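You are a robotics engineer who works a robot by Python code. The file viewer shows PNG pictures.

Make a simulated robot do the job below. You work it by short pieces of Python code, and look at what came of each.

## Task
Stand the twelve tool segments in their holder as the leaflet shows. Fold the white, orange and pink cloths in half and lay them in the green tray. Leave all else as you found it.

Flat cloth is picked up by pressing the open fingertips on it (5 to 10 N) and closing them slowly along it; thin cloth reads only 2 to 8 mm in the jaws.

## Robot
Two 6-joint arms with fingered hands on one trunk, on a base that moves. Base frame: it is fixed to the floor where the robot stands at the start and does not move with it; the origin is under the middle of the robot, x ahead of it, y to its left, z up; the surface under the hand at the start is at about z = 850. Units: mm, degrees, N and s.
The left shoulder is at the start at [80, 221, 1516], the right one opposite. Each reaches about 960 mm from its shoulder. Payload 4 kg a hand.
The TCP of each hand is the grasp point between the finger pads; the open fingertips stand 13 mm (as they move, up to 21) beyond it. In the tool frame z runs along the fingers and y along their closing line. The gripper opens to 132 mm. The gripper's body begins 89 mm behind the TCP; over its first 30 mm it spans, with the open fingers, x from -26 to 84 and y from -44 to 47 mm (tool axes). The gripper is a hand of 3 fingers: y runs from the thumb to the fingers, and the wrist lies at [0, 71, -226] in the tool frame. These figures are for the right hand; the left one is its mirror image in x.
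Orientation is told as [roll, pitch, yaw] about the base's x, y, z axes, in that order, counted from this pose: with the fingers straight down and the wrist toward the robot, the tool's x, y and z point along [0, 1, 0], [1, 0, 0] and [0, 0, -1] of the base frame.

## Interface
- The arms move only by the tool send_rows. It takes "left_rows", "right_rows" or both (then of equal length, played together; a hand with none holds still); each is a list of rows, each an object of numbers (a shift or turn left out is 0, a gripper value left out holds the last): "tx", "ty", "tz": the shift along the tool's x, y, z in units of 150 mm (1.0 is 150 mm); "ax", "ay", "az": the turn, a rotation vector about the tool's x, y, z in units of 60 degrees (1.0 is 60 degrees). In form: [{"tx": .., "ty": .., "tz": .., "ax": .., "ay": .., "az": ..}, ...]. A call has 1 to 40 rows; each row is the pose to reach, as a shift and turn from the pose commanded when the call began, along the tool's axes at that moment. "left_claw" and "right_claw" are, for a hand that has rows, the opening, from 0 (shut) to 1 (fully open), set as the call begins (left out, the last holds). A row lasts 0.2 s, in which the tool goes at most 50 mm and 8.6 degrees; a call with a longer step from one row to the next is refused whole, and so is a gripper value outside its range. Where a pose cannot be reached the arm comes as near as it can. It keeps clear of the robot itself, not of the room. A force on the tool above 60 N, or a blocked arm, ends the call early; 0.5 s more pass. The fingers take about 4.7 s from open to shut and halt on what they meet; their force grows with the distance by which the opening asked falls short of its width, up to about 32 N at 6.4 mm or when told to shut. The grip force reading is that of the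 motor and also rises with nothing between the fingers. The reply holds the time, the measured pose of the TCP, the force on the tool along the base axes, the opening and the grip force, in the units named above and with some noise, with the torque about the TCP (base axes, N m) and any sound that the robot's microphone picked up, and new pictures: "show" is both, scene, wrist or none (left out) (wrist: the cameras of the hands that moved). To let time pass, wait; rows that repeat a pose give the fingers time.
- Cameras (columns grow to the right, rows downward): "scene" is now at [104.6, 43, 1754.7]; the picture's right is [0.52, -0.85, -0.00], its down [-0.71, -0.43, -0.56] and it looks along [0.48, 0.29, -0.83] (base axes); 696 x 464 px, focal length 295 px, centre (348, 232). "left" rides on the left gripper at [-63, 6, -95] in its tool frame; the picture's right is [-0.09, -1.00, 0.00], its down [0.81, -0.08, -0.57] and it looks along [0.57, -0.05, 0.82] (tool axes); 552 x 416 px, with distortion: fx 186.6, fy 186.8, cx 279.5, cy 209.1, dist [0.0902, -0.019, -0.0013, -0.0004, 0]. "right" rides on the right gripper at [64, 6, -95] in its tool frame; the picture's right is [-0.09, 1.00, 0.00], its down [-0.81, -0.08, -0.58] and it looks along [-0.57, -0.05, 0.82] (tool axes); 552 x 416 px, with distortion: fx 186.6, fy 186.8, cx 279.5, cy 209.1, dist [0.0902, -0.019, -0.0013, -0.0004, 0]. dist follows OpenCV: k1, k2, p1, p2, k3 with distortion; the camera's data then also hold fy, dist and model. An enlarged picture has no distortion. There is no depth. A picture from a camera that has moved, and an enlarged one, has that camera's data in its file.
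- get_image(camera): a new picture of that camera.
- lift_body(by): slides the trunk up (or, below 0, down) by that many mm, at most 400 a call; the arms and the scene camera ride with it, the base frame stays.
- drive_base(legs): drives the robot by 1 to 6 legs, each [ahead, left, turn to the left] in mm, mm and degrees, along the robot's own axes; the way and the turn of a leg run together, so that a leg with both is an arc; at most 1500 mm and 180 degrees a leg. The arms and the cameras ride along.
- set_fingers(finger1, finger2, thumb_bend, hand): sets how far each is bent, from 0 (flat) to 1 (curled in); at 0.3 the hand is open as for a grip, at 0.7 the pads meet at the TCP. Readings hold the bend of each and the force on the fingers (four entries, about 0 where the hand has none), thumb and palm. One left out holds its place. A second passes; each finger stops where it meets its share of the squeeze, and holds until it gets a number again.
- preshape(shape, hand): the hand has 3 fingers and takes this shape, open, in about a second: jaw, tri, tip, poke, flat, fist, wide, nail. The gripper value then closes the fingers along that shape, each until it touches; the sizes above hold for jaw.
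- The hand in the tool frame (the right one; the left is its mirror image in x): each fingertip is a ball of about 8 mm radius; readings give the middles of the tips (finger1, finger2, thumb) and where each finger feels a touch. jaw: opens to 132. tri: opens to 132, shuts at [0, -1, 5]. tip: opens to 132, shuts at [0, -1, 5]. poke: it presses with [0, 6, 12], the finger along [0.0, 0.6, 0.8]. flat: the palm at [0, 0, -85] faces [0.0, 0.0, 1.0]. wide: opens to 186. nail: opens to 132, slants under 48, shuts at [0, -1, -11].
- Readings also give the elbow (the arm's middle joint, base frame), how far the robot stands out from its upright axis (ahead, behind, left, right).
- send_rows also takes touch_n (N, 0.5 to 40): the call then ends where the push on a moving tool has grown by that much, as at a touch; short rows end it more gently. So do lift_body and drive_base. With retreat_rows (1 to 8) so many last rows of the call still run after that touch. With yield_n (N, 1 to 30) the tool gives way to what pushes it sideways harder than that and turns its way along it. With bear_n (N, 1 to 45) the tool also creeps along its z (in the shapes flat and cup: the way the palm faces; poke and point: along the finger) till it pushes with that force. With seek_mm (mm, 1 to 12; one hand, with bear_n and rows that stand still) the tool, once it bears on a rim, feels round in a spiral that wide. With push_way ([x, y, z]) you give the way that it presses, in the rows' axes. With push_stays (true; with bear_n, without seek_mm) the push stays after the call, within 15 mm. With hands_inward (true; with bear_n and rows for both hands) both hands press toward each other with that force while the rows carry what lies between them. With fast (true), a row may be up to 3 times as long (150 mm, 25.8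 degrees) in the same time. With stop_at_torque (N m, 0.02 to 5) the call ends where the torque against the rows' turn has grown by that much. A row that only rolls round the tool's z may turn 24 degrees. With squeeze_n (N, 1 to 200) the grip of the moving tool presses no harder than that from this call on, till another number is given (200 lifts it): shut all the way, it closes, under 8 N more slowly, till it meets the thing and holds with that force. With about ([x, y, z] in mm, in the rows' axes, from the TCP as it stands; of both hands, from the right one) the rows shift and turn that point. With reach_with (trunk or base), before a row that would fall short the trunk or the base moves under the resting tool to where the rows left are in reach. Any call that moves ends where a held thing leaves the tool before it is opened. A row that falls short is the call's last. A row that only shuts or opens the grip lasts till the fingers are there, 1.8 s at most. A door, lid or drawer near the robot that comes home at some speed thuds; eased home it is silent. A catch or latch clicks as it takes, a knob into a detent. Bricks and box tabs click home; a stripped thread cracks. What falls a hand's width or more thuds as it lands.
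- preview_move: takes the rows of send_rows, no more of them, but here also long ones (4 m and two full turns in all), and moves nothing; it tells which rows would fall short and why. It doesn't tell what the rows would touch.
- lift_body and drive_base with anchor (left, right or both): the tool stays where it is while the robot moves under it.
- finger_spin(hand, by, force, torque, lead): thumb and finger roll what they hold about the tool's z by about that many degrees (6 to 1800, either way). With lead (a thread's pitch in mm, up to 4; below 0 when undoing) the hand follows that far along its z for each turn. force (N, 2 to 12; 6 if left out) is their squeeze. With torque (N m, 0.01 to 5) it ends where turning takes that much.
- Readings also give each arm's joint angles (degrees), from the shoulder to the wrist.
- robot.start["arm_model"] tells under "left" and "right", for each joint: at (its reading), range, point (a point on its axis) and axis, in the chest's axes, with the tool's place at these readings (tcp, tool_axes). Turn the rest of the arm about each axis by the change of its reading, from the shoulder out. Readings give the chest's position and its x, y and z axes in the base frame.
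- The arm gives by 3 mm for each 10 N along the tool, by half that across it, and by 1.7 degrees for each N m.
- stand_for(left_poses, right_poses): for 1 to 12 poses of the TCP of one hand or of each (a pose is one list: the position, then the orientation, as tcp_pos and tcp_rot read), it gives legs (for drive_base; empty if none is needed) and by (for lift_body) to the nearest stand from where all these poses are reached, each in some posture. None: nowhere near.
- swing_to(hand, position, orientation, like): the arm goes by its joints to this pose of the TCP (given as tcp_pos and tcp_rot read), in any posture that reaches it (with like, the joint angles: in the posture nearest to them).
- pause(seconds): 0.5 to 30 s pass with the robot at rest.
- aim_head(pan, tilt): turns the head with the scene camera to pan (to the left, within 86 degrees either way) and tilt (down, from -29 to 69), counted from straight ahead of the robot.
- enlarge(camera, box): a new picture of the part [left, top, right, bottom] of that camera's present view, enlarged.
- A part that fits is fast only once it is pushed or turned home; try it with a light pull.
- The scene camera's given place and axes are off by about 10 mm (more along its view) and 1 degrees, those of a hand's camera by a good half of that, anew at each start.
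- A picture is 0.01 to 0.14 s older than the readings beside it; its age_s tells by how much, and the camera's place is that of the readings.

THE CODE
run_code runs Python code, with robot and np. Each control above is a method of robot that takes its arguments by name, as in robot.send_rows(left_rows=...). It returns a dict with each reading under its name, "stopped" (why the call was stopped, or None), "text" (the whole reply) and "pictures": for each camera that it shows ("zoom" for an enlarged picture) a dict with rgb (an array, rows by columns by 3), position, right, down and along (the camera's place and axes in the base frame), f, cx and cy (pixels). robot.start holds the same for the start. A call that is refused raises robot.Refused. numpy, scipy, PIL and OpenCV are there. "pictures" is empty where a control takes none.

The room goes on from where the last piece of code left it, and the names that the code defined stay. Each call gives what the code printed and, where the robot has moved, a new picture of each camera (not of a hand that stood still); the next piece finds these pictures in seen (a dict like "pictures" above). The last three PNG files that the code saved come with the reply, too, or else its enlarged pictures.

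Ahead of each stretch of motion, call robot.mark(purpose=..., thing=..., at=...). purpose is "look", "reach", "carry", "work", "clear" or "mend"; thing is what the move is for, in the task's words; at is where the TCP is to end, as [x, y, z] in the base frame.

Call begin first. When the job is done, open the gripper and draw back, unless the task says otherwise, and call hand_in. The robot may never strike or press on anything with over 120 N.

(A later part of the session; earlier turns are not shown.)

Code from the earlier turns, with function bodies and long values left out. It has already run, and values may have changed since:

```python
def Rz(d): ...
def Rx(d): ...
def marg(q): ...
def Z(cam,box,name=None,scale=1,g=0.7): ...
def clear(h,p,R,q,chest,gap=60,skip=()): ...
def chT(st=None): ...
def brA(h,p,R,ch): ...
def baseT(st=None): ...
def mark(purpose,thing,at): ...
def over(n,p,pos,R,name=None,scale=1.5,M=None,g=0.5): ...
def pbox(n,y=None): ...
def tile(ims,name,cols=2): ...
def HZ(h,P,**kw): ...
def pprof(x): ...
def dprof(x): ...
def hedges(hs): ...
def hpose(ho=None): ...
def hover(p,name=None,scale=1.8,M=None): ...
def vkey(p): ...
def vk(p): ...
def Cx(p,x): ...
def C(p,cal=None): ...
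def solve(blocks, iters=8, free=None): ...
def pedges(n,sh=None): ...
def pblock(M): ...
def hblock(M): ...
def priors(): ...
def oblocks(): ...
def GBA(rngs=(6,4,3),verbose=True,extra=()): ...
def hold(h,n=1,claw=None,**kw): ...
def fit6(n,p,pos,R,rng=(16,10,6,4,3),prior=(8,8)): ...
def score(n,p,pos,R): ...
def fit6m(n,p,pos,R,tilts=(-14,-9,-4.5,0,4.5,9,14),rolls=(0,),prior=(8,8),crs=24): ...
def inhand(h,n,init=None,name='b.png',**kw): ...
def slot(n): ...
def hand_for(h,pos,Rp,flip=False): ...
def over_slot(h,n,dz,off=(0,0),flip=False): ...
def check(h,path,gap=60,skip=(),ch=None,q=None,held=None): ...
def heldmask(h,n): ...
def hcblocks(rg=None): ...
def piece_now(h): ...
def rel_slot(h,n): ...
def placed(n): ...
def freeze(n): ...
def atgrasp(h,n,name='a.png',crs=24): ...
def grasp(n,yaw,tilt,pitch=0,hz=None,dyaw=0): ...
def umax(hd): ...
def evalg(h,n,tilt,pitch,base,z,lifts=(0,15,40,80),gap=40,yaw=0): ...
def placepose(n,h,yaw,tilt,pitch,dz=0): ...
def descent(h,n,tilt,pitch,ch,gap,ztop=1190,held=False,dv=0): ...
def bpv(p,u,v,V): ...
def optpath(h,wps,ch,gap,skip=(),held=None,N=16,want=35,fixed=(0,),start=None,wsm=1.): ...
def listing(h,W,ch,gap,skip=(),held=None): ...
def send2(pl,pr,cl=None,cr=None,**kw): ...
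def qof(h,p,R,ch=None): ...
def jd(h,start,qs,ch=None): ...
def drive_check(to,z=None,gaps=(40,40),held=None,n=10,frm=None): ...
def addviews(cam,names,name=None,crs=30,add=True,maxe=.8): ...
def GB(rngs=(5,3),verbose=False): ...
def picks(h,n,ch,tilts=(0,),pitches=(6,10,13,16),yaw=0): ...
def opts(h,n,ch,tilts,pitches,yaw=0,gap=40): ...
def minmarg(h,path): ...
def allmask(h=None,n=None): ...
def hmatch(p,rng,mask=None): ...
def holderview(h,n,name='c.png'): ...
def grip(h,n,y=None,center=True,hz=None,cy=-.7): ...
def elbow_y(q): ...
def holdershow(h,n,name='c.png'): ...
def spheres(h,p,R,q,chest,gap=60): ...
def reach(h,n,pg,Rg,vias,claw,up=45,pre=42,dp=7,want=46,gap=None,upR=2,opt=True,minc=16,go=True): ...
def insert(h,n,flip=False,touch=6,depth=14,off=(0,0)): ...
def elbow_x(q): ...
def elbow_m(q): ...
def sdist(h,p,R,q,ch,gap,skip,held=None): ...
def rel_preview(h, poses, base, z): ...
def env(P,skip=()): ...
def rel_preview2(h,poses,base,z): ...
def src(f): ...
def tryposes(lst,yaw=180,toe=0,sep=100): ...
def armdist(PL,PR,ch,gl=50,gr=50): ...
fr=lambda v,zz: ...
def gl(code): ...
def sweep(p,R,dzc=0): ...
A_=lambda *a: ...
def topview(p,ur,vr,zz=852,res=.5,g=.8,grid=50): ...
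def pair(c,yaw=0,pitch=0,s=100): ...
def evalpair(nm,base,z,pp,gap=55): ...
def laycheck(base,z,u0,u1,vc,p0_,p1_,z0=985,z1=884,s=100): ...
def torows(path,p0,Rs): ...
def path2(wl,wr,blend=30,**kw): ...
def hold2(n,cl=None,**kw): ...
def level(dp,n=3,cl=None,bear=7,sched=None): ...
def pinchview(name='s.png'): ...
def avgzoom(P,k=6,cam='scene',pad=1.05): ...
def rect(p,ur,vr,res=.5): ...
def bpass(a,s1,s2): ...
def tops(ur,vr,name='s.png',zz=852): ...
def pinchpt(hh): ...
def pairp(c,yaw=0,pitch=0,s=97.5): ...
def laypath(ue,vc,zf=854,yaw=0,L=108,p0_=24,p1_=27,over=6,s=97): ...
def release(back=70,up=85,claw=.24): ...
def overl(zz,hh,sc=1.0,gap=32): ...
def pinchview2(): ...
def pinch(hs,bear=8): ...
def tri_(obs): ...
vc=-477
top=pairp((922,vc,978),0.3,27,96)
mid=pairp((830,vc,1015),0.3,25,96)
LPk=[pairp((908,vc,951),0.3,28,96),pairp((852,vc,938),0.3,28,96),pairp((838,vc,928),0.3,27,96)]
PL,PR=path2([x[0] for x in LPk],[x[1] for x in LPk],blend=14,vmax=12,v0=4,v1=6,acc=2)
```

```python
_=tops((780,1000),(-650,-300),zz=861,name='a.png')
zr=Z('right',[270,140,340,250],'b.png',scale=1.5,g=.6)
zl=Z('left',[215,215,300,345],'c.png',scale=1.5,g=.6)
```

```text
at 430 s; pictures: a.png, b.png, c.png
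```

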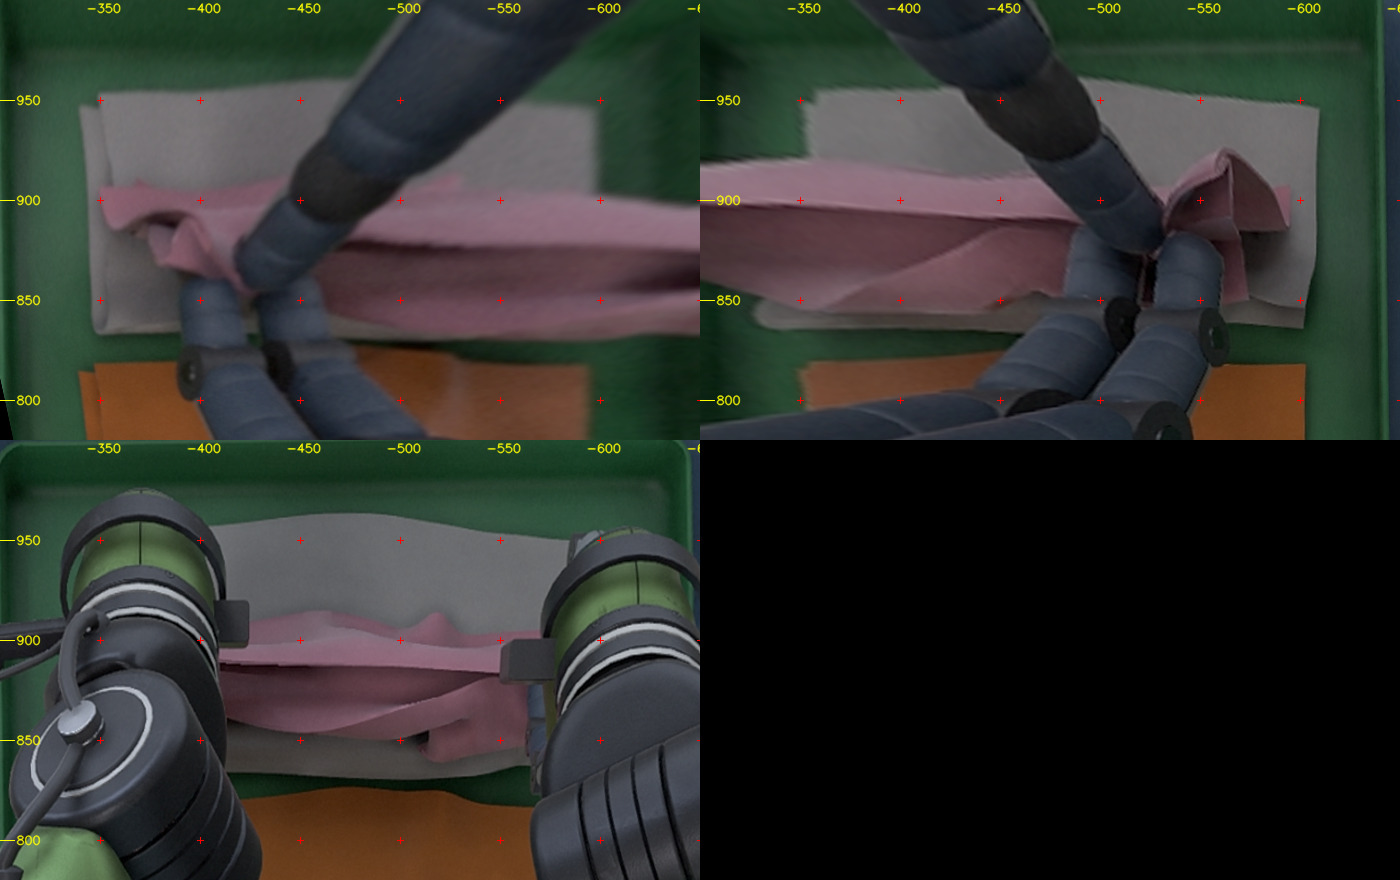

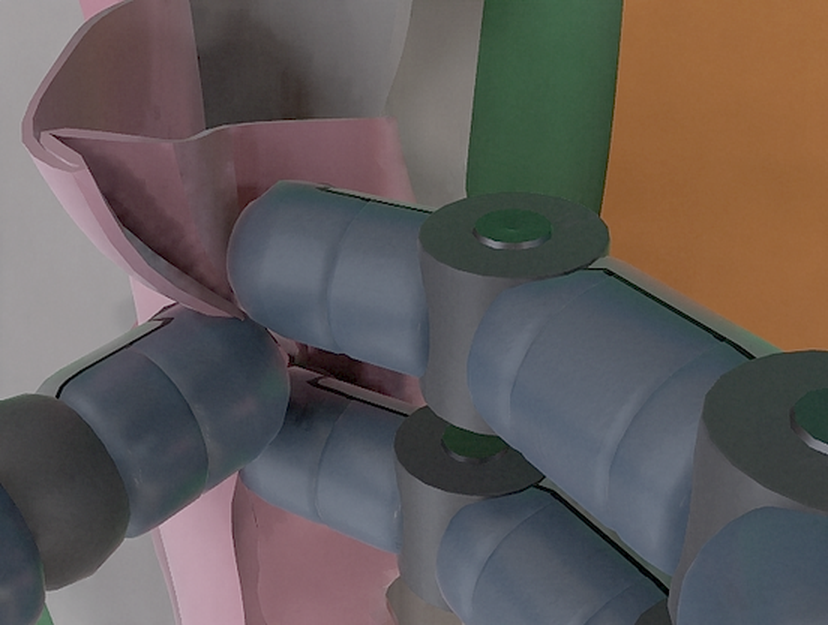

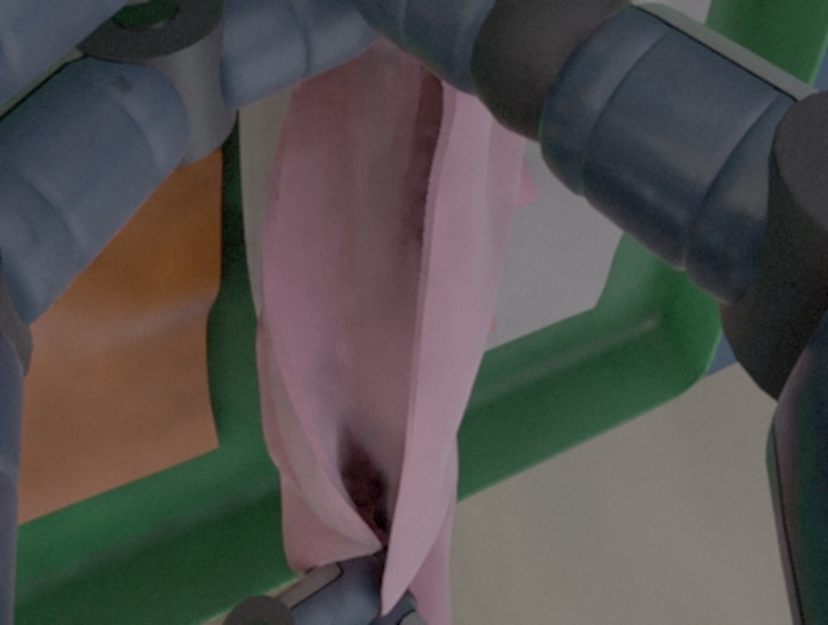

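```python
LPk=[pairp((808,vc,902),0.3,27,96),pairp((782,vc,891),0.3,27,96)]
PL,PR=path2([x[0] for x in LPk],[x[1] for x in LPk],blend=14,vmax=11,v0=5,v1=4,acc=2)
check('left',PL,12); check('right',PR,12)
r=send2(PL,PR)
_=tops((720,980),(-650,-300),zz=863,name='a.png')
zr=Z('right',[160,90,340,225],'b.png',scale=1.3,g=.6)
zl=Z('left',[210,90,390,225],'c.png',scale=1.3,g=.6)
```

```text
left n 9 dmax 617 margin 58.5 qend [ -32.    1.    0.   76.  -68.  -32. -102.] min [ -32.    1.    0.   75.  -68.  -32. -113.] max [ -28.    7.    0.   76.  -59.  -31. -102.] maxstep 2.0
  clear [(26, 'tray', 'tip', 8), (30, 'table', 'tip', 8), (52, 'leaf', 'cam', 0), (103, 'stand', 'tip', 7), (148, 'p80', 'fore', 8)]
right n 9 dmax 587 margin 23.5 qend [ -10.   -8.    0.   84.  -45.  -13. -131.] min [ -10.   -8.    0.   83.  -45.  -17. -148.] max [  -9.   -2.    0.   84.  -29.  -13. -131.] maxstep 3.0
  clear [(19, 'tray', 'tip', 8), (23, 'table', 'tip', 8), (220, 'frame', 'finger', 0), (246, 'wall', 'finger', 0), (270, 'leaf', 'block', 0), (290, 'stand', 'tip', 8)]
t 432.5 stopped None base [ 230.  -406.2    0. ] chestz 1558.0
left [ 794.  -380.5  899.9] z [ 0.454 -0.    -0.891] y [-0.891 -0.006 -0.454] F [-1.5 -2.6  0.6] M [-0.09 -0.04 -0.11] gap 8.5 grip 32.3 q [ -32.    1.    0.   76.  -68.  -32. -102.]
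right [ 782.6 -572.9  892.9] z [ 0.451  0.009 -0.893] y [-0.893 -0.003 -0.451] F [0.6 3.8 0.9] M [0.07 0.17 0.01] gap 9.9 grip 31.6 q [ -10.   -8.    0.   84.  -43.  -13. -133.]
at 433 s; pictures: scene, right, left, a.png, b.png, c.png
```

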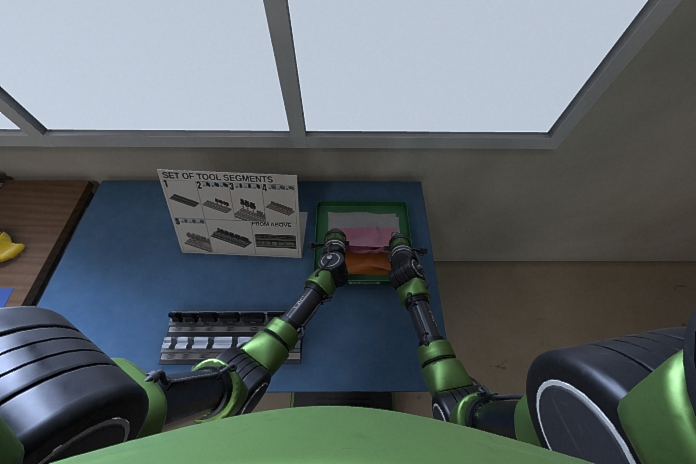

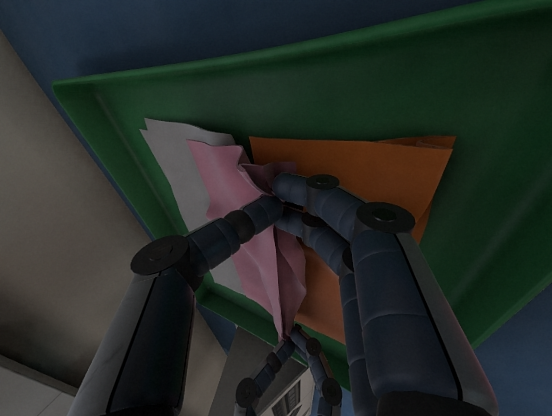

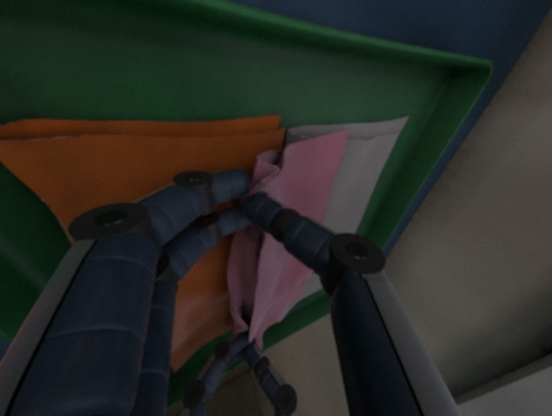

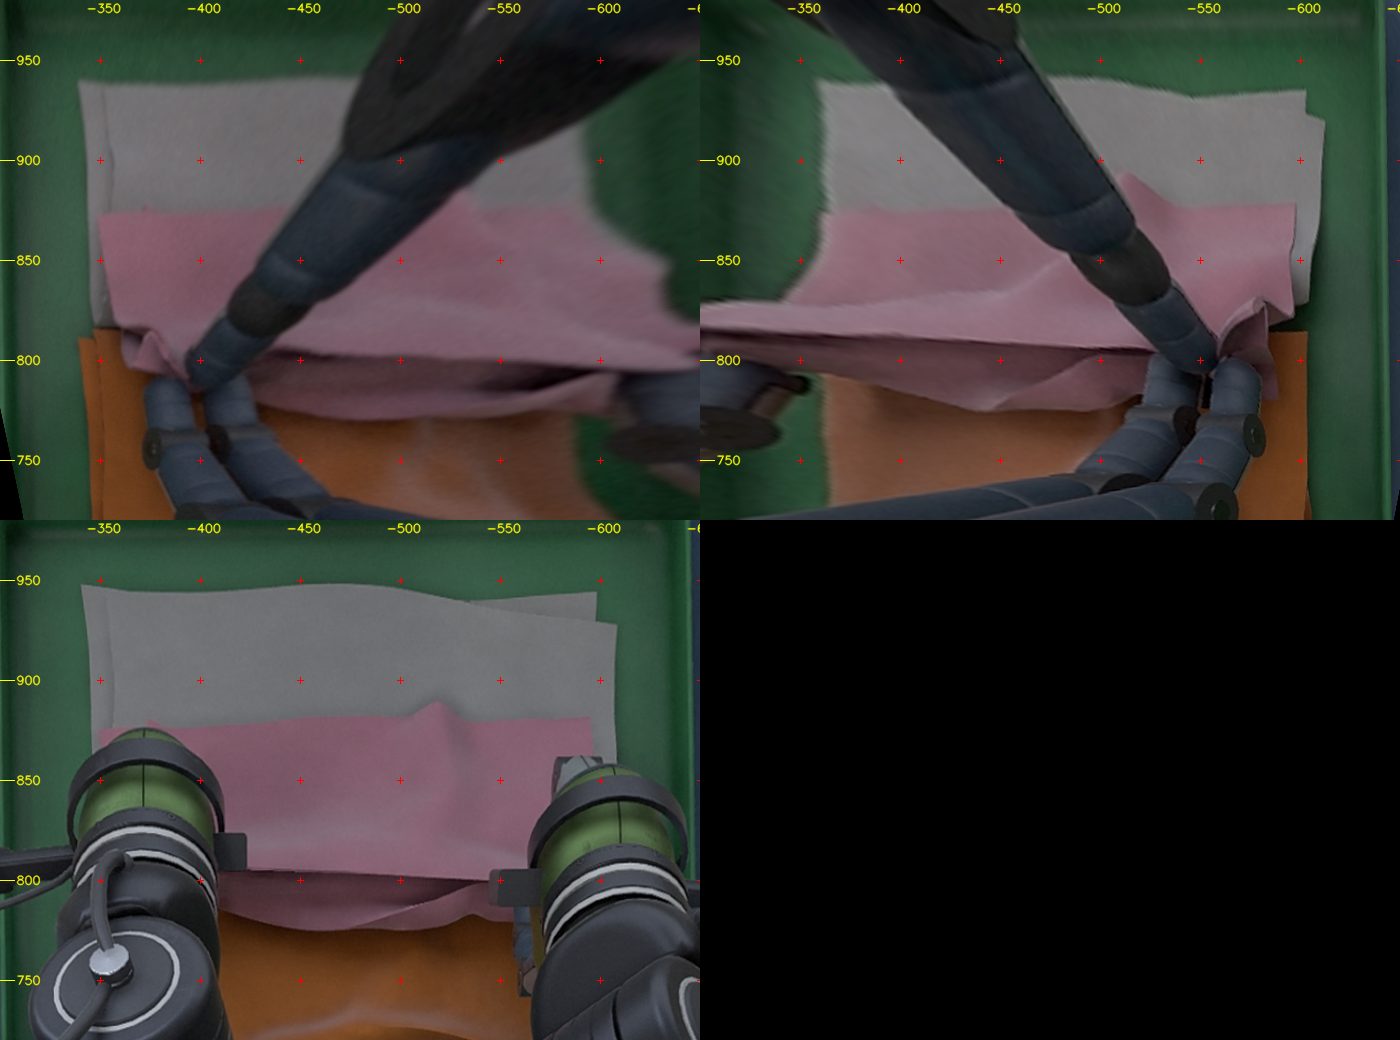

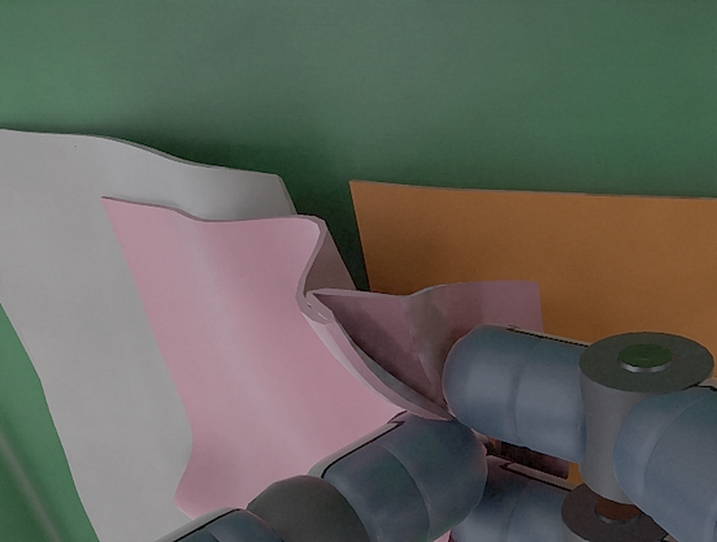

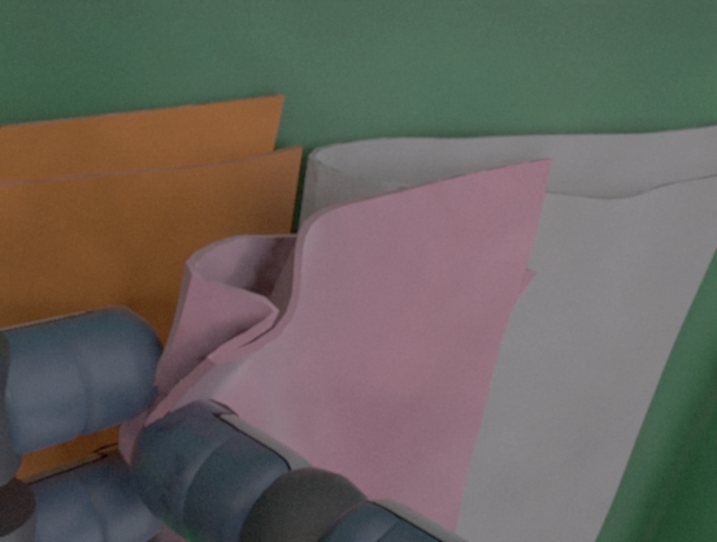

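```python
def pairr(c,yaw=0,pitch=0,s=96,rl=0,rr=0,yl=0,yr=0):
    (a,Ra_),(b,Rb_)=pair(c,yaw,pitch,s)
    Ra_=Rz(yl)@Rx(rl)@Ra_; Rb_=Rz(yr)@Rx(-rr)@Rb_
    return (a-Ra_@pinchpt('left'),Ra_),(b-Rb_@pinchpt('right'),Rb_)
ch_=chT()
def ev(c,**k):
    pp=pairr(c,**k); s=''
    for hh,(p,R) in zip(('left','right'),pp):
        q,d=brA(hh,p,R,ch_); s+=f"{hh} q{q.round().astype(int).tolist()} m{round(marg(q))} {clear(hh,p,R,q,ch_,10,('table',))[0]} | "
    print(c,k,s,armdist([pp[0]],[pp[1]],ch_,10,10))
for k in (dict(pitch=27),dict(pitch=27,rr=15),dict(pitch=27,rr=22),dict(pitch=27,rr=15,rl=6),dict(pitch=27,rr=15,yr=15),dict(pitch=10,rr=15),dict(pitch=0,rr=15),dict(pitch=0,rr=0)):
    ev((850,-477,990),**k)
for k in (dict(pitch=0,rr=15),dict(pitch=-10,rr=15),dict(pitch=0)):
    ev((780,-477,965),**k); ev((880,-477,892),**k)
```

```text
(850, -477, 990) {'pitch': 27} left q[-27, 7, 0, 85, -44, -36, -131] m41 (64, 'leaf', 'cam') | right q[-9, -1, 0, 94, -18, -27, -161] m11 (103, 'tray', 'tip') |  [(93, 'block', 'block')]
(850, -477, 990) {'pitch': 27, 'rr': 15} left q[-27, 7, 0, 85, -44, -36, -131] m41 (64, 'leaf', 'cam') | right q[-15, 0, 0, 91, -40, -32, -152] m20 (106, 'tray', 'tip') |  [(54, 'wrist', 'wrist')]
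(850, -477, 990) {'pitch': 27, 'rr': 22} left q[-27, 7, 0, 85, -44, -36, -131] m41 (64, 'leaf', 'cam') | right q[-18, 1, 0, 89, -49, -34, -150] m22 (107, 'tray', 'tip') |  [(37, 'wrist', 'wrist')]
(850, -477, 990) {'pitch': 27, 'rr': 15, 'rl': 6} left q[-29, 9, 0, 83, -49, -39, -131] m41 (73, 'leaf', 'cam') | right q[-15, 0, 0, 91, -40, -32, -152] m20 (106, 'tray', 'tip') |  [(36, 'wrist', 'wrist')]
(850, -477, 990) {'pitch': 27, 'rr': 15, 'yr': 15} left q[-27, 7, 0, 85, -44, -36, -131] m41 (64, 'leaf', 'cam') | right q[-9, -2, 0, 94, 0, -24, 164] m8 (105, 'tray', 'tip') |  [(84, 'block', 'block')]
(850, -477, 990) {'pitch': 10, 'rr': 15} left q[-24, 16, 0, 80, -23, -51, -149] m23 (47, 'leaf', 'cam') | right q[-14, 9, 0, 87, -27, -51, -164] m8 (108, 'tray', 'tip') |  [(37, 'wrist', 'wrist')]
(850, -477, 990) {'pitch': 0, 'rr': 15} left q[-22, 22, 0, 74, -16, -59, -154] m18 (36, 'leaf', 'cam') | right q[-14, 15, 0, 82, -23, -61, -167] m5 (110, 'tray', 'tip') |  [(32, 'wrist', 'wrist')]
(850, -477, 990) {'pitch': 0, 'rr': 0} left q[-22, 22, 0, 74, -16, -59, -154] m18 (36, 'leaf', 'cam') | right q[-7, 14, 0, 85, -5, -59, -172] m0 (108, 'tray', 'tip') |  [(88, 'wrist', 'wrist')]
(780, -477, 965) {'pitch': 0, 'rr': 15} left q[-25, 11, 0, 85, -19, -60, -151] m21 (73, 'leaf', 'cam') | right q[-16, 4, 0, 91, -25, -61, -164] m8 (89, 'tray', 'tip') |  [(33, 'wrist', 'wrist')]
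(880, -477, 892) {'pitch': 0, 'rr': 15} left q[-21, 32, 0, 40, -23, -36, -145] m27 (26, 'tray', 'tip') | right q[-13, 24, 0, 53, -30, -42, -156] m16 (22, 'tray', 'tip') |  [(35, 'wrist', 'wrist')]
(780, -477, 965) {'pitch': -10, 'rr': 15} left q[-23, 17, 0, 77, -12, -67, -155] m17 (59, 'leaf', 'cam') | right q[-15, 11, 0, 85, -22, -70, -166] m6 (91, 'tray', 'tip') |  [(29, 'wrist', 'wrist')]
(880, -477, 892) {'pitch': -10, 'rr': 15} left q[-19, 48, 0, 12, -18, -32, -148] m10 (21, 'tray', 'tip') | right q[-12, 33, 0, 39, -26, -47, -158] m14 (23, 'tray', 'tip') |  [(32, 'wrist', 'wrist')]
(780, -477, 965) {'pitch': 0} left q[-25, 11, 0, 85, -19, -60, -151] m21 (73, 'leaf', 'cam') | right q[-8, 3, 0, 95, -6, -58, -170] m2 (86, 'tray', 'tip') |  [(89, 'wrist', 'wrist')]
(880, -477, 892) {'pitch': 0} left q[-21, 32, 0, 40, -23, -36, -145] m27 (26, 'tray', 'tip') | right q[-6, 21, 0, 58, -7, -39, -170] m2 (25, 'tray', 'tip') |  [(90, 'wrist', 'wrist')]
at 433 s; pictures: none, as the robot has not moved
```

```python
W=[pairr((808,-477,925),0.3,27,96),pairr((835,-477,965),0.3,27,96,rr=5),pairr((842,-477,992),0.3,27,96,rr=15)]
PL,PR=path2([w[0] for w in W],[w[1] for w in W],blend=20,vmax=14,v0=4,v1=3,acc=2)
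print(len(PL)); check('left',PL,12); check('right',PR,12); print(armdist(PL,PR,chT(),10,10)[-1:])
mark('mend','pink cloth',PR[-1][0])
r=send2(PL,PR)
zr=Z('right',[200,80,400,230],'a.png',scale=1.3,g=.6)
zl=Z('left',[160,70,360,220],'b.png',scale=1.3,g=.6)
zs=Z('scene',[310,200,420,273],'c.png',scale=1.3,g=.6)
```

```text
15
left n 15 dmax 611 margin 41.7 qend [ -28.    6.    0.   87.  -45.  -38. -130.] min [ -32.    1.    0.   76.  -66.  -38. -130.] max [ -28.    6.    0.   87.  -45.  -32. -103.] maxstep 3.0
  clear [(29, 'tray', 'tip', 0), (33, 'table', 'tip', 0), (67, 'leaf', 'cam', 8), (103, 'stand', 'tip', 0), (150, 'p80', 'fore', 0), (193, 'frame', 'finger', 14)]
right n 15 dmax 581 margin 19.0 qend [ -15.   -1.    0.   93.  -39.  -32. -153.] min [ -15.   -8.    0.   85.  -41.  -32. -153.] max [ -10.   -1.    0.   93.  -30.  -14. -136.] maxstep 3.0
  clear [(23, 'tray', 'tip', 0), (27, 'table', 'tip', 0), (207, 'frame', 'finger', 13), (239, 'wall', 'finger', 13), (248, 'leaf', 'block', 14), (291, 'stand', 'tip', 0)]
[(53, 'wrist', 'wrist')]
t 436.0 stopped None base [ 230.  -406.2    0. ] chestz 1558.0
left [ 854.  -381.6  999.6] z [ 0.454  0.009 -0.891] y [-0.891 -0.003 -0.454] F [-2.1 -2.4 -0.3] M [-0.17 -0.2  -0.17] gap 8.5 grip 32.2 q [ -28.    6.    0.   87.  -45.  -38. -130.]
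right [ 842.9 -571.5  993.8] z [ 0.457 -0.228 -0.86 ] y [-0.889 -0.125 -0.44 ] F [0.5 4.1 0.2] M [ 0.08  0.08 -0.02] gap 9.5 grip 32.4 q [ -15.   -1.    0.   93.  -40.  -32. -153.]
at 437 s; pictures: scene, right, left, a.png, b.png, c.png
```

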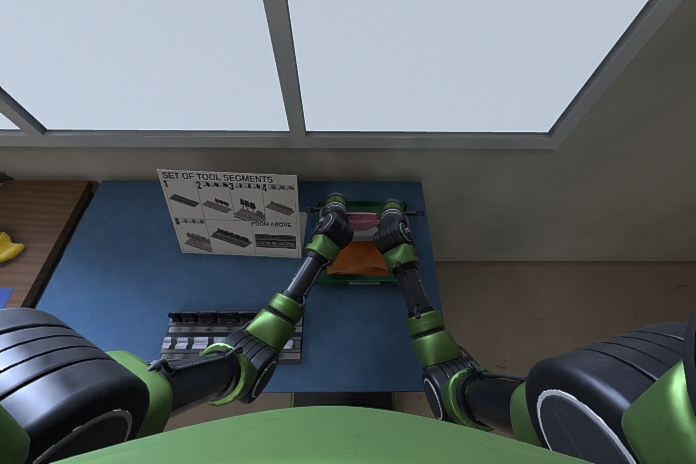

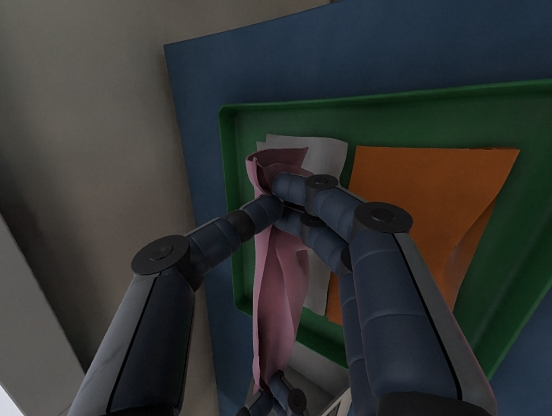

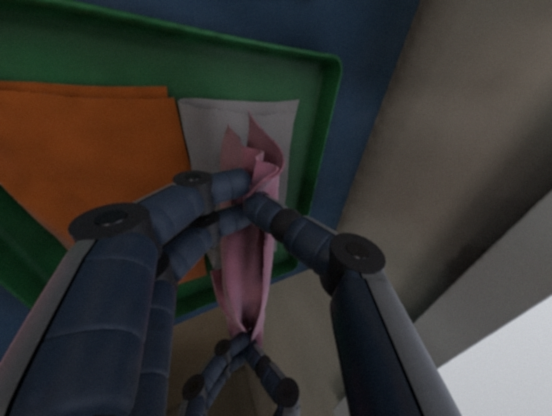

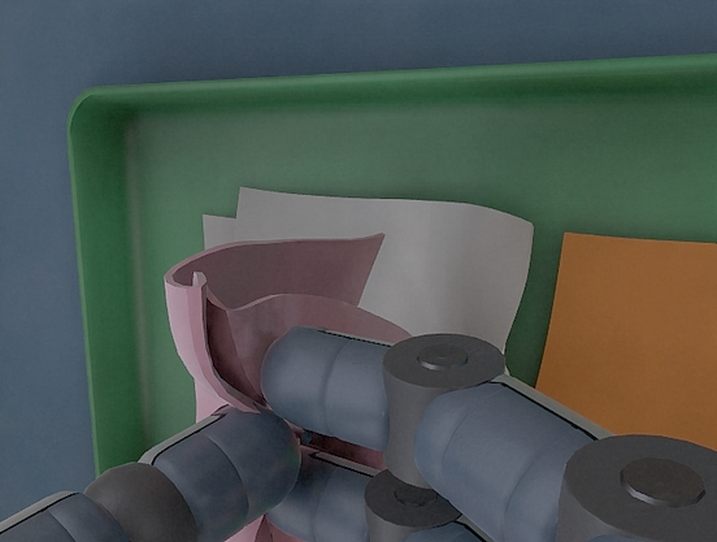

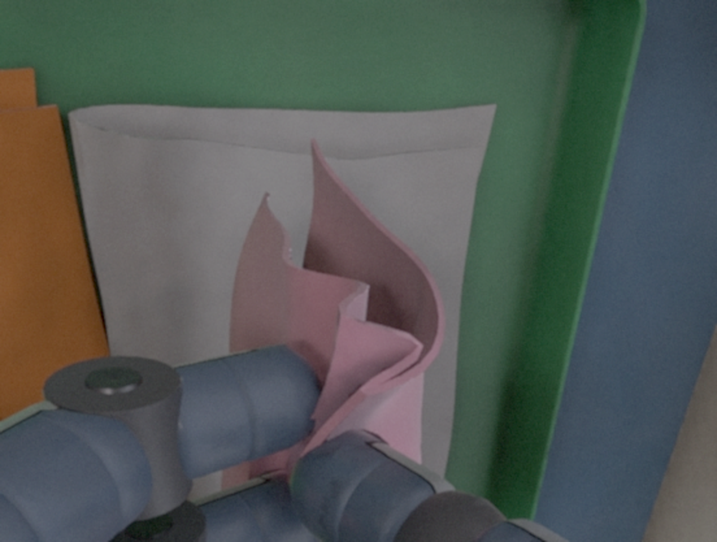

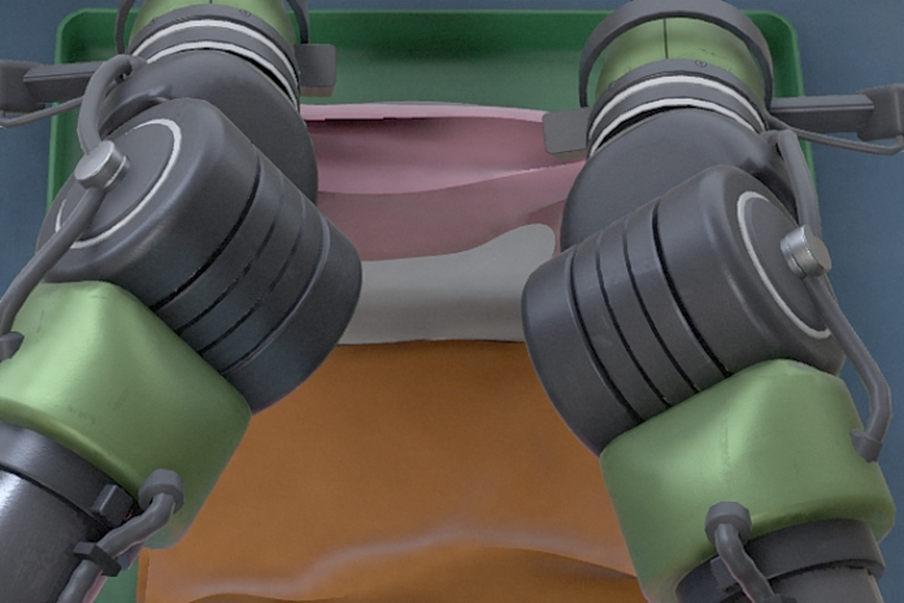

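```python
zr=Z('right',[250,140,370,300],'a.png',scale=1.5,g=.55)
zl=Z('left',[195,225,295,345],'b.png',scale=1.5,g=.55)
zs=Z('scene',[345,205,395,238],'c.png',scale=1.3,g=.6)
```

```text
at 437 s; pictures: a.png, b.png, c.png
```

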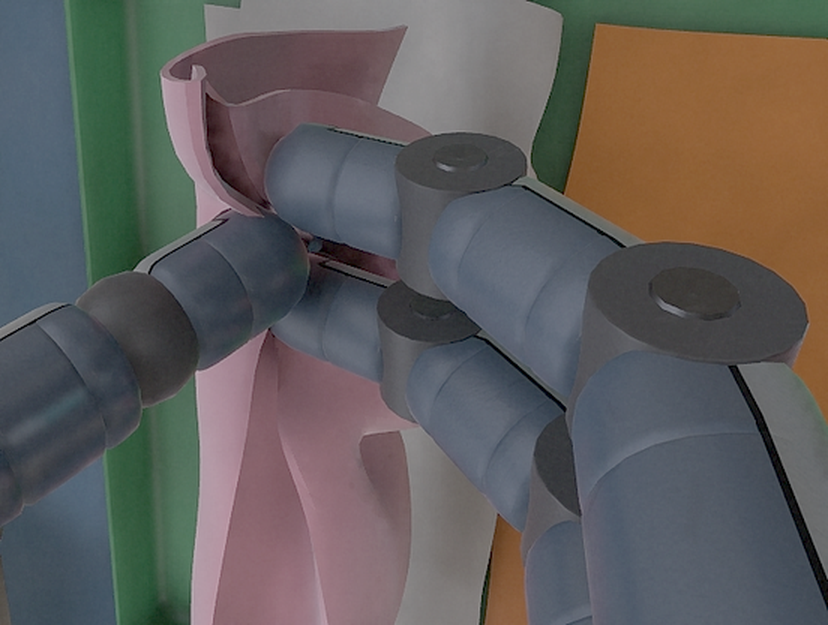

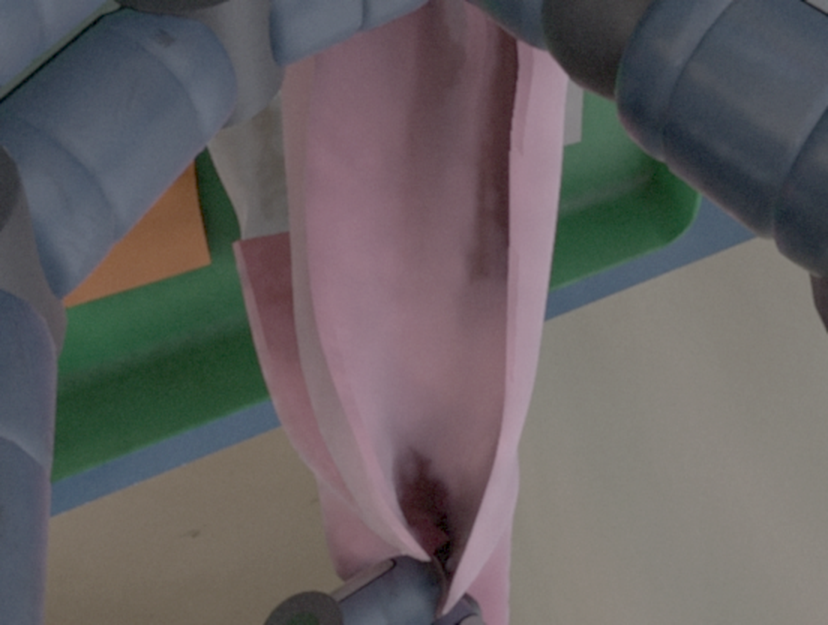

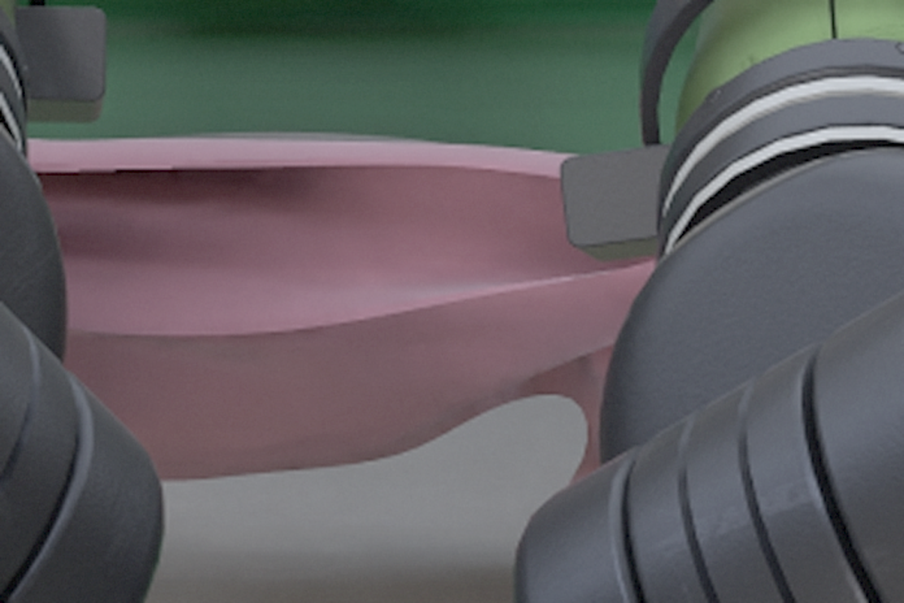

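```python
for k in (dict(pitch=10,rr=12),dict(pitch=5,rr=12),dict(pitch=10,rr=8),dict(pitch=5,rr=12,yaw=-3)):
    for c_ in ((765,-474,985),(790,-474,945),(885,-474,892),(915,-474,925),(900,-474,990)): ev(c_,**k)
    print()
```

```text
(765, -474, 985) {'pitch': 10, 'rr': 12} left q[-28, 3, 0, 95, -26, -55, -145] m27 (106, 'leaf', 'cam') | right q[-17, -4, 0, 102, -26, -53, -162] m10 (105, 'tray', 'tip') |  [(48, 'wrist', 'wrist')]
(790, -474, 945) {'pitch': 10, 'rr': 12} left q[-27, 7, 0, 84, -28, -48, -143] m29 (70, 'leaf', 'cam') | right q[-16, 0, 0, 91, -28, -47, -159] m13 (73, 'tray', 'tip') |  [(49, 'wrist', 'wrist')]
(885, -474, 892) {'pitch': 10, 'rr': 12} left q[-22, 25, 0, 50, -33, -31, -136] m36 (26, 'tray', 'tip') | right q[-12, 17, 0, 60, -33, -33, -152] m20 (21, 'tray', 'tip') |  [(52, 'wrist', 'wrist')]
(915, -474, 925) {'pitch': 10, 'rr': 12} left q[-21, 29, 0, 49, -29, -33, -141] m31 (38, 'leaf', 'cam') | right q[-12, 21, 0, 60, -29, -36, -157] m15 (54, 'tray', 'tip') |  [(50, 'wrist', 'wrist')]
(900, -474, 990) {'pitch': 10, 'rr': 12} left q[-21, 23, 0, 69, -22, -47, -150] m22 (23, 'leaf', 'cam') | right q[-12, 17, 0, 78, -23, -48, -165] m7 (109, 'tray', 'tip') |  [(47, 'wrist', 'wrist')]

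(765, -474, 985) {'pitch': 5, 'rr': 12} left q[-27, 6, 0, 93, -22, -59, -149] m23 (99, 'leaf', 'cam') | right q[-16, -1, 0, 100, -23, -59, -164] m8 (106, 'tray', 'tip') |  [(45, 'wrist', 'wrist')]
(790, -474, 945) {'pitch': 5, 'rr': 12} left q[-26, 10, 0, 82, -23, -52, -147] m25 (63, 'leaf', 'cam') | right q[-15, 3, 0, 89, -25, -52, -162] m10 (74, 'tray', 'tip') |  [(46, 'wrist', 'wrist')]
(885, -474, 892) {'pitch': 5, 'rr': 12} left q[-21, 29, 0, 45, -27, -34, -142] m30 (26, 'tray', 'tip') | right q[-12, 20, 0, 57, -29, -37, -156] m16 (22, 'tray', 'tip') |  [(48, 'wrist', 'wrist')]
(915, -474, 925) {'pitch': 5, 'rr': 12} left q[-20, 33, 0, 44, -24, -36, -146] m26 (43, 'leaf', 'cam') | right q[-12, 24, 0, 57, -26, -40, -159] m13 (55, 'tray', 'tip') |  [(47, 'wrist', 'wrist')]
(900, -474, 990) {'pitch': 5, 'rr': 12} left q[-21, 27, 0, 65, -19, -50, -153] m19 (23, 'leaf', 'cam') | right q[-12, 20, 0, 75, -21, -53, -166] m6 (110, 'tray', 'tip') |  [(44, 'wrist', 'wrist')]

(765, -474, 985) {'pitch': 10, 'rr': 8} left q[-28, 3, 0, 95, -26, -55, -145] m27 (106, 'leaf', 'cam') | right q[-14, -4, 0, 103, -21, -52, -163] m9 (104, 'tray', 'tip') |  [(62, 'wrist', 'wrist')]
(790, -474, 945) {'pitch': 10, 'rr': 8} left q[-27, 7, 0, 84, -28, -48, -143] m29 (70, 'leaf', 'cam') | right q[-13, -1, 0, 92, -22, -45, -161] m11 (72, 'tray', 'tip') |  [(62, 'wrist', 'wrist')]
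(885, -474, 892) {'pitch': 10, 'rr': 8} left q[-22, 25, 0, 50, -33, -31, -136] m36 (26, 'tray', 'tip') | right q[-11, 17, 0, 62, -26, -32, -156] m16 (22, 'tray', 'tip') |  [(64, 'wrist', 'wrist')]
(915, -474, 925) {'pitch': 10, 'rr': 8} left q[-21, 29, 0, 49, -29, -33, -141] m31 (38, 'leaf', 'cam') | right q[-10, 20, 0, 62, -23, -35, -160] m12 (55, 'tray', 'tip') |  [(63, 'wrist', 'wrist')]
(900, -474, 990) {'pitch': 10, 'rr': 8} left q[-21, 23, 0, 69, -22, -47, -150] m22 (23, 'leaf', 'cam') | right q[-10, 16, 0, 79, -18, -47, -167] m5 (109, 'tray', 'tip') |  [(61, 'wrist', 'wrist')]

(765, -474, 985) {'pitch': 5, 'rr': 12, 'yaw': -3} left q[-26, 6, 0, 93, -19, -58, -153] m19 (92, 'leaf', 'cam') | right q[-17, -1, 0, 101, -26, -60, -160] m12 (106, 'tray', 'tip') |  [(46, 'wrist', 'wrist')]
(790, -474, 945) {'pitch': 5, 'rr': 12, 'yaw': -3} left q[-25, 10, 0, 82, -20, -50, -151] m21 (57, 'leaf', 'cam') | right q[-16, 2, 0, 90, -28, -53, -157] m15 (74, 'tray', 'tip') |  [(47, 'wrist', 'wrist')]
(885, -474, 892) {'pitch': 5, 'rr': 12, 'yaw': -3} left q[-21, 30, 0, 44, -24, -32, -147] m25 (26, 'tray', 'tip') | right q[-13, 20, 0, 58, -33, -39, -150] m22 (22, 'tray', 'tip') |  [(49, 'wrist', 'wrist')]
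(915, -474, 925) {'pitch': 5, 'rr': 12, 'yaw': -3} left q[-19, 34, 0, 42, -21, -34, -151] m21 (44, 'tray', 'tip') | right q[-12, 24, 0, 58, -30, -42, -154] m18 (55, 'tray', 'tip') |  [(47, 'wrist', 'wrist')]
(900, -474, 990) {'pitch': 5, 'rr': 12, 'yaw': -3} left q[-20, 27, 0, 64, -16, -49, -157] m15 (24, 'leaf', 'cam') | right q[-13, 19, 0, 75, -24, -54, -162] m10 (110, 'tray', 'tip') |  [(45, 'wrist', 'wrist')]
at 437 s; pictures: none, as the robot has not moved
```

```python
W=[pairr((795,-475,994),0,13,96,rr=12),pairr((760,-474,984),0,5,96,rr=10)]
PL,PR=path2([w[0] for w in W],[w[1] for w in W],blend=30,vmax=16,v0=4,v1=3,acc=2)
print(len(PL)); check('left',PL,12); check('right',PR,12); print(armdist(PL,PR,chT(),10,10)[-1:])
mark('carry','pink cloth',np.array([885,-570,892.]))
r=send2(PL,PR)
zr=Z('right',[200,100,420,265],'a.png',scale=1.3,g=.6)
zl=Z('left',[150,90,370,255],'b.png',scale=1.3,g=.6)
zs=Z('scene',[310,215,420,288],'c.png',scale=1.3,g=.6)
```

```text
13
left n 13 dmax 571 margin 23.6 qend [ -27.    5.    0.   94.  -22.  -60. -148.] min [ -28.    5.    0.   87.  -44.  -60. -148.] max [ -27.    6.    0.   94.  -22.  -39. -131.] maxstep 3.0
  clear [(74, 'leaf', 'cam', 0), (107, 'tray', 'tip', 11), (122, 'table', 'tip', 12), (139, 'stand', 'cam', 0), (195, 'frame', 'finger', 0), (198, 'd80', 'fore', 1)]
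right n 13 dmax 546 margin 7.6 qend [ -15.   -2.    0.  102.  -21.  -58. -164.] min [ -16.   -2.    0.   94.  -38.  -58. -164.] max [ -15.   -1.    0.  102.  -21.  -33. -154.] maxstep 3.0
  clear [(105, 'tray', 'tip', 11), (118, 'table', 'tip', 12), (209, 'frame', 'finger', 0), (241, 'wall', 'finger', 0), (248, 'leaf', 'block', 0)]
[(53, 'wrist', 'wrist')]
t 440.1 stopped None base [ 230.  -406.2    0. ] chestz 1558.0
left [ 775.4 -377.6  987.7] z [ 0.085  0.003 -0.996] y [-0.996 -0.    -0.085] F [-1.7 -3.6 -0.8] M [-0.12 -0.21  0.01] gap 8.5 grip 31.8 q [ -27.    5.    0.   94.  -22.  -60. -149.]
right [ 761.1 -569.3  985.7] z [ 0.087 -0.175 -0.981] y [-0.996 -0.007 -0.087] F [0.8 4.6 0.5] M [ 0.07  0.12 -0.01] gap 8.2 grip 32.3 q [ -16.   -2.    0.  102.  -22.  -58. -164.]
at 441 s; pictures: scene, right, left, a.png, b.png, c.png
```

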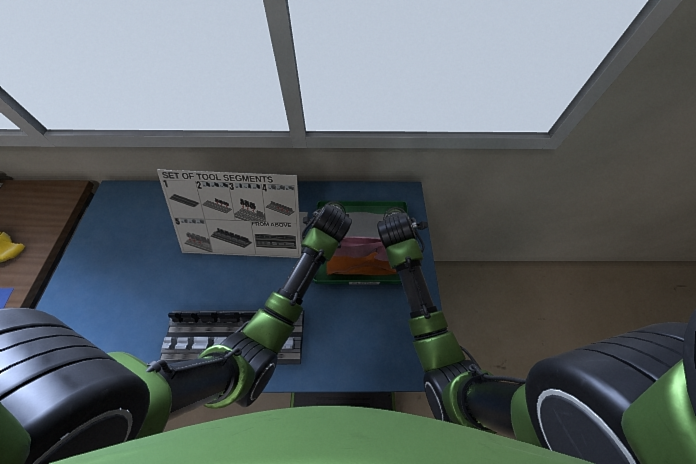

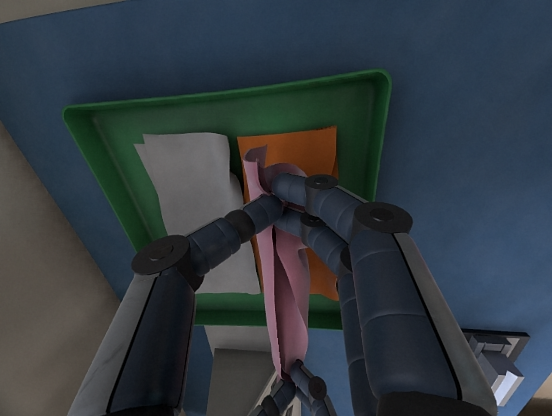

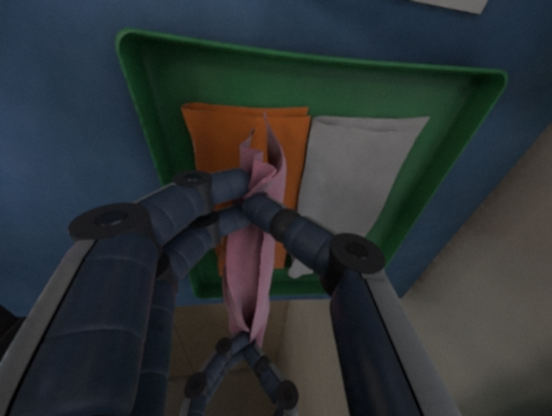

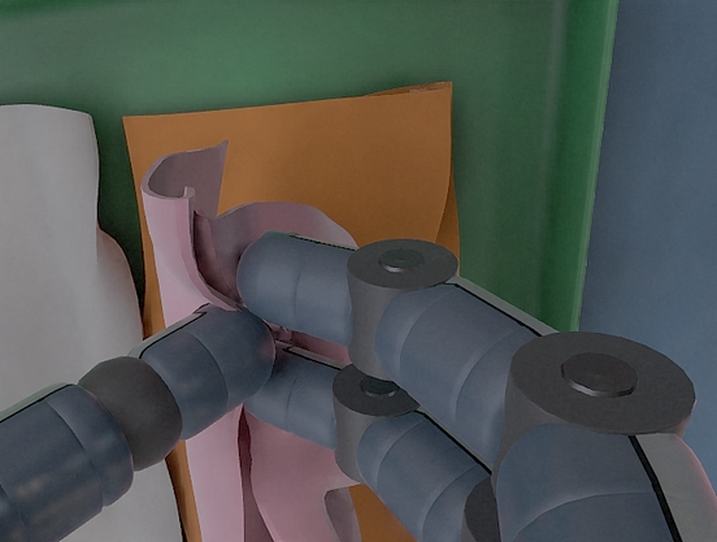

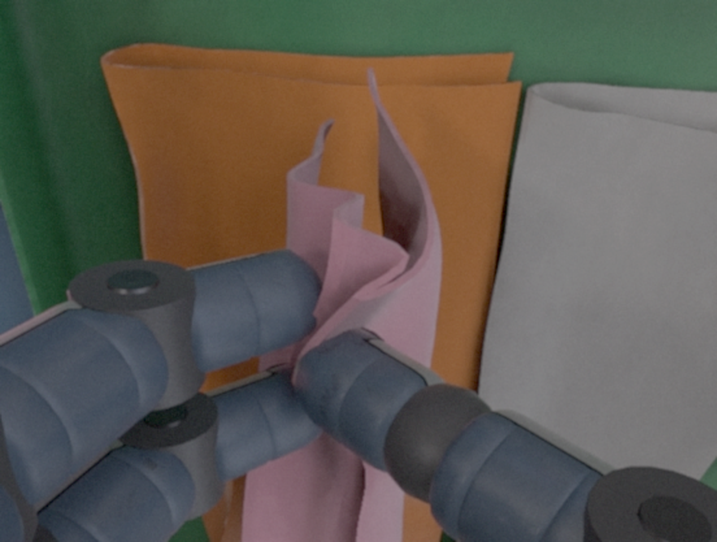

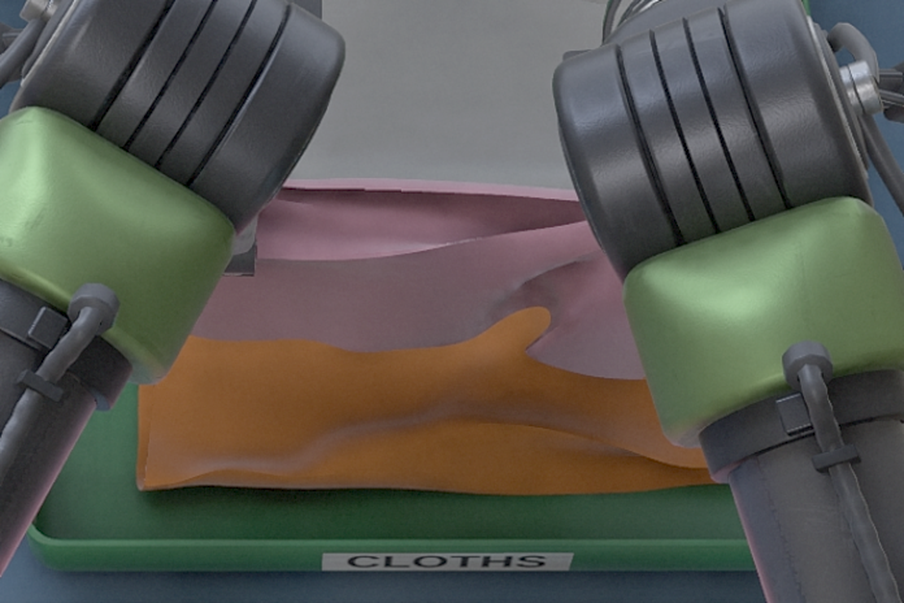

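```python
W=[pairr((765,-474,966),0,5,96,rr=10),pairr((805,-474,955),0,5,96,rr=10),pairr((850,-474,917),0,5,96,rr=8),pairr((893,-474,893),0,5,96,rr=6)]
PL,PR=path2([w[0] for w in W],[w[1] for w in W],blend=16,vmax=13,v0=4,v1=4,acc=2)
print(len(PL)); check('left',PL,12); check('right',PR,12)
r=send2(PL,PR)
_=tops((700,980),(-650,-300),zz=863,name='a.png')
zr=Z('right',[220,80,460,260],'b.png',scale=1.3,g=.6)
zl=Z('left',[100,80,340,260],'c.png',scale=1.3,g=.6)
```

```text
16
left n 16 dmax 696 margin 23.7 qend [ -21.   30.    0.   42.  -28.  -33. -141.] min [ -27.    6.    0.   42.  -28.  -59. -148.] max [ -21.   30.    0.   93.  -22.  -33. -141.] maxstep 5.0
  clear [(25, 'leaf', 'cam', 10), (27, 'tray', 'tip', 15), (31, 'table', 'tip', 15), (100, 'stand', 'tip', 15), (144, 'frame', 'body', 15), (199, 'd80', 'fore', 2), (199, 'p80', 'fore', 5)]
right n 16 dmax 665 margin 8.3 qend [  -9.   21.    0.   57.  -19.  -35. -161.] min [ -15.   -2.    0.   57.  -22.  -58. -164.] max [  -9.   21.    0.  101.  -19.  -35. -161.] maxstep 4.0
  clear [(24, 'tray', 'tip', 15), (28, 'table', 'tip', 15), (160, 'frame', 'body', 15), (164, 'wall', 'finger', 15), (239, 'leaf', 'block', 9)]
t 444.5 stopped None base [ 230.  -406.2    0. ] chestz 1558.0
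left [ 907.6 -378.7  895.6] z [ 0.084 -0.002 -0.996] y [-0.996  0.005 -0.084] F [-1.8 -2.4 -0.5] M [-0.16 -0.22 -0.01] gap 8.5 grip 32.2 q [ -21.   30.    0.   43.  -27.  -33. -142.]
right [ 893.  -570.3  893.5] z [ 0.081 -0.112 -0.99 ] y [-0.997 -0.01  -0.08 ] F [-0.   3.3  1.2] M [0.06 0.02 0.01] gap 8.2 grip 32.0 q [ -10.   21.    0.   58.  -20.  -36. -161.]
at 445 s; pictures: scene, right, left, a.png, b.png, c.png
```

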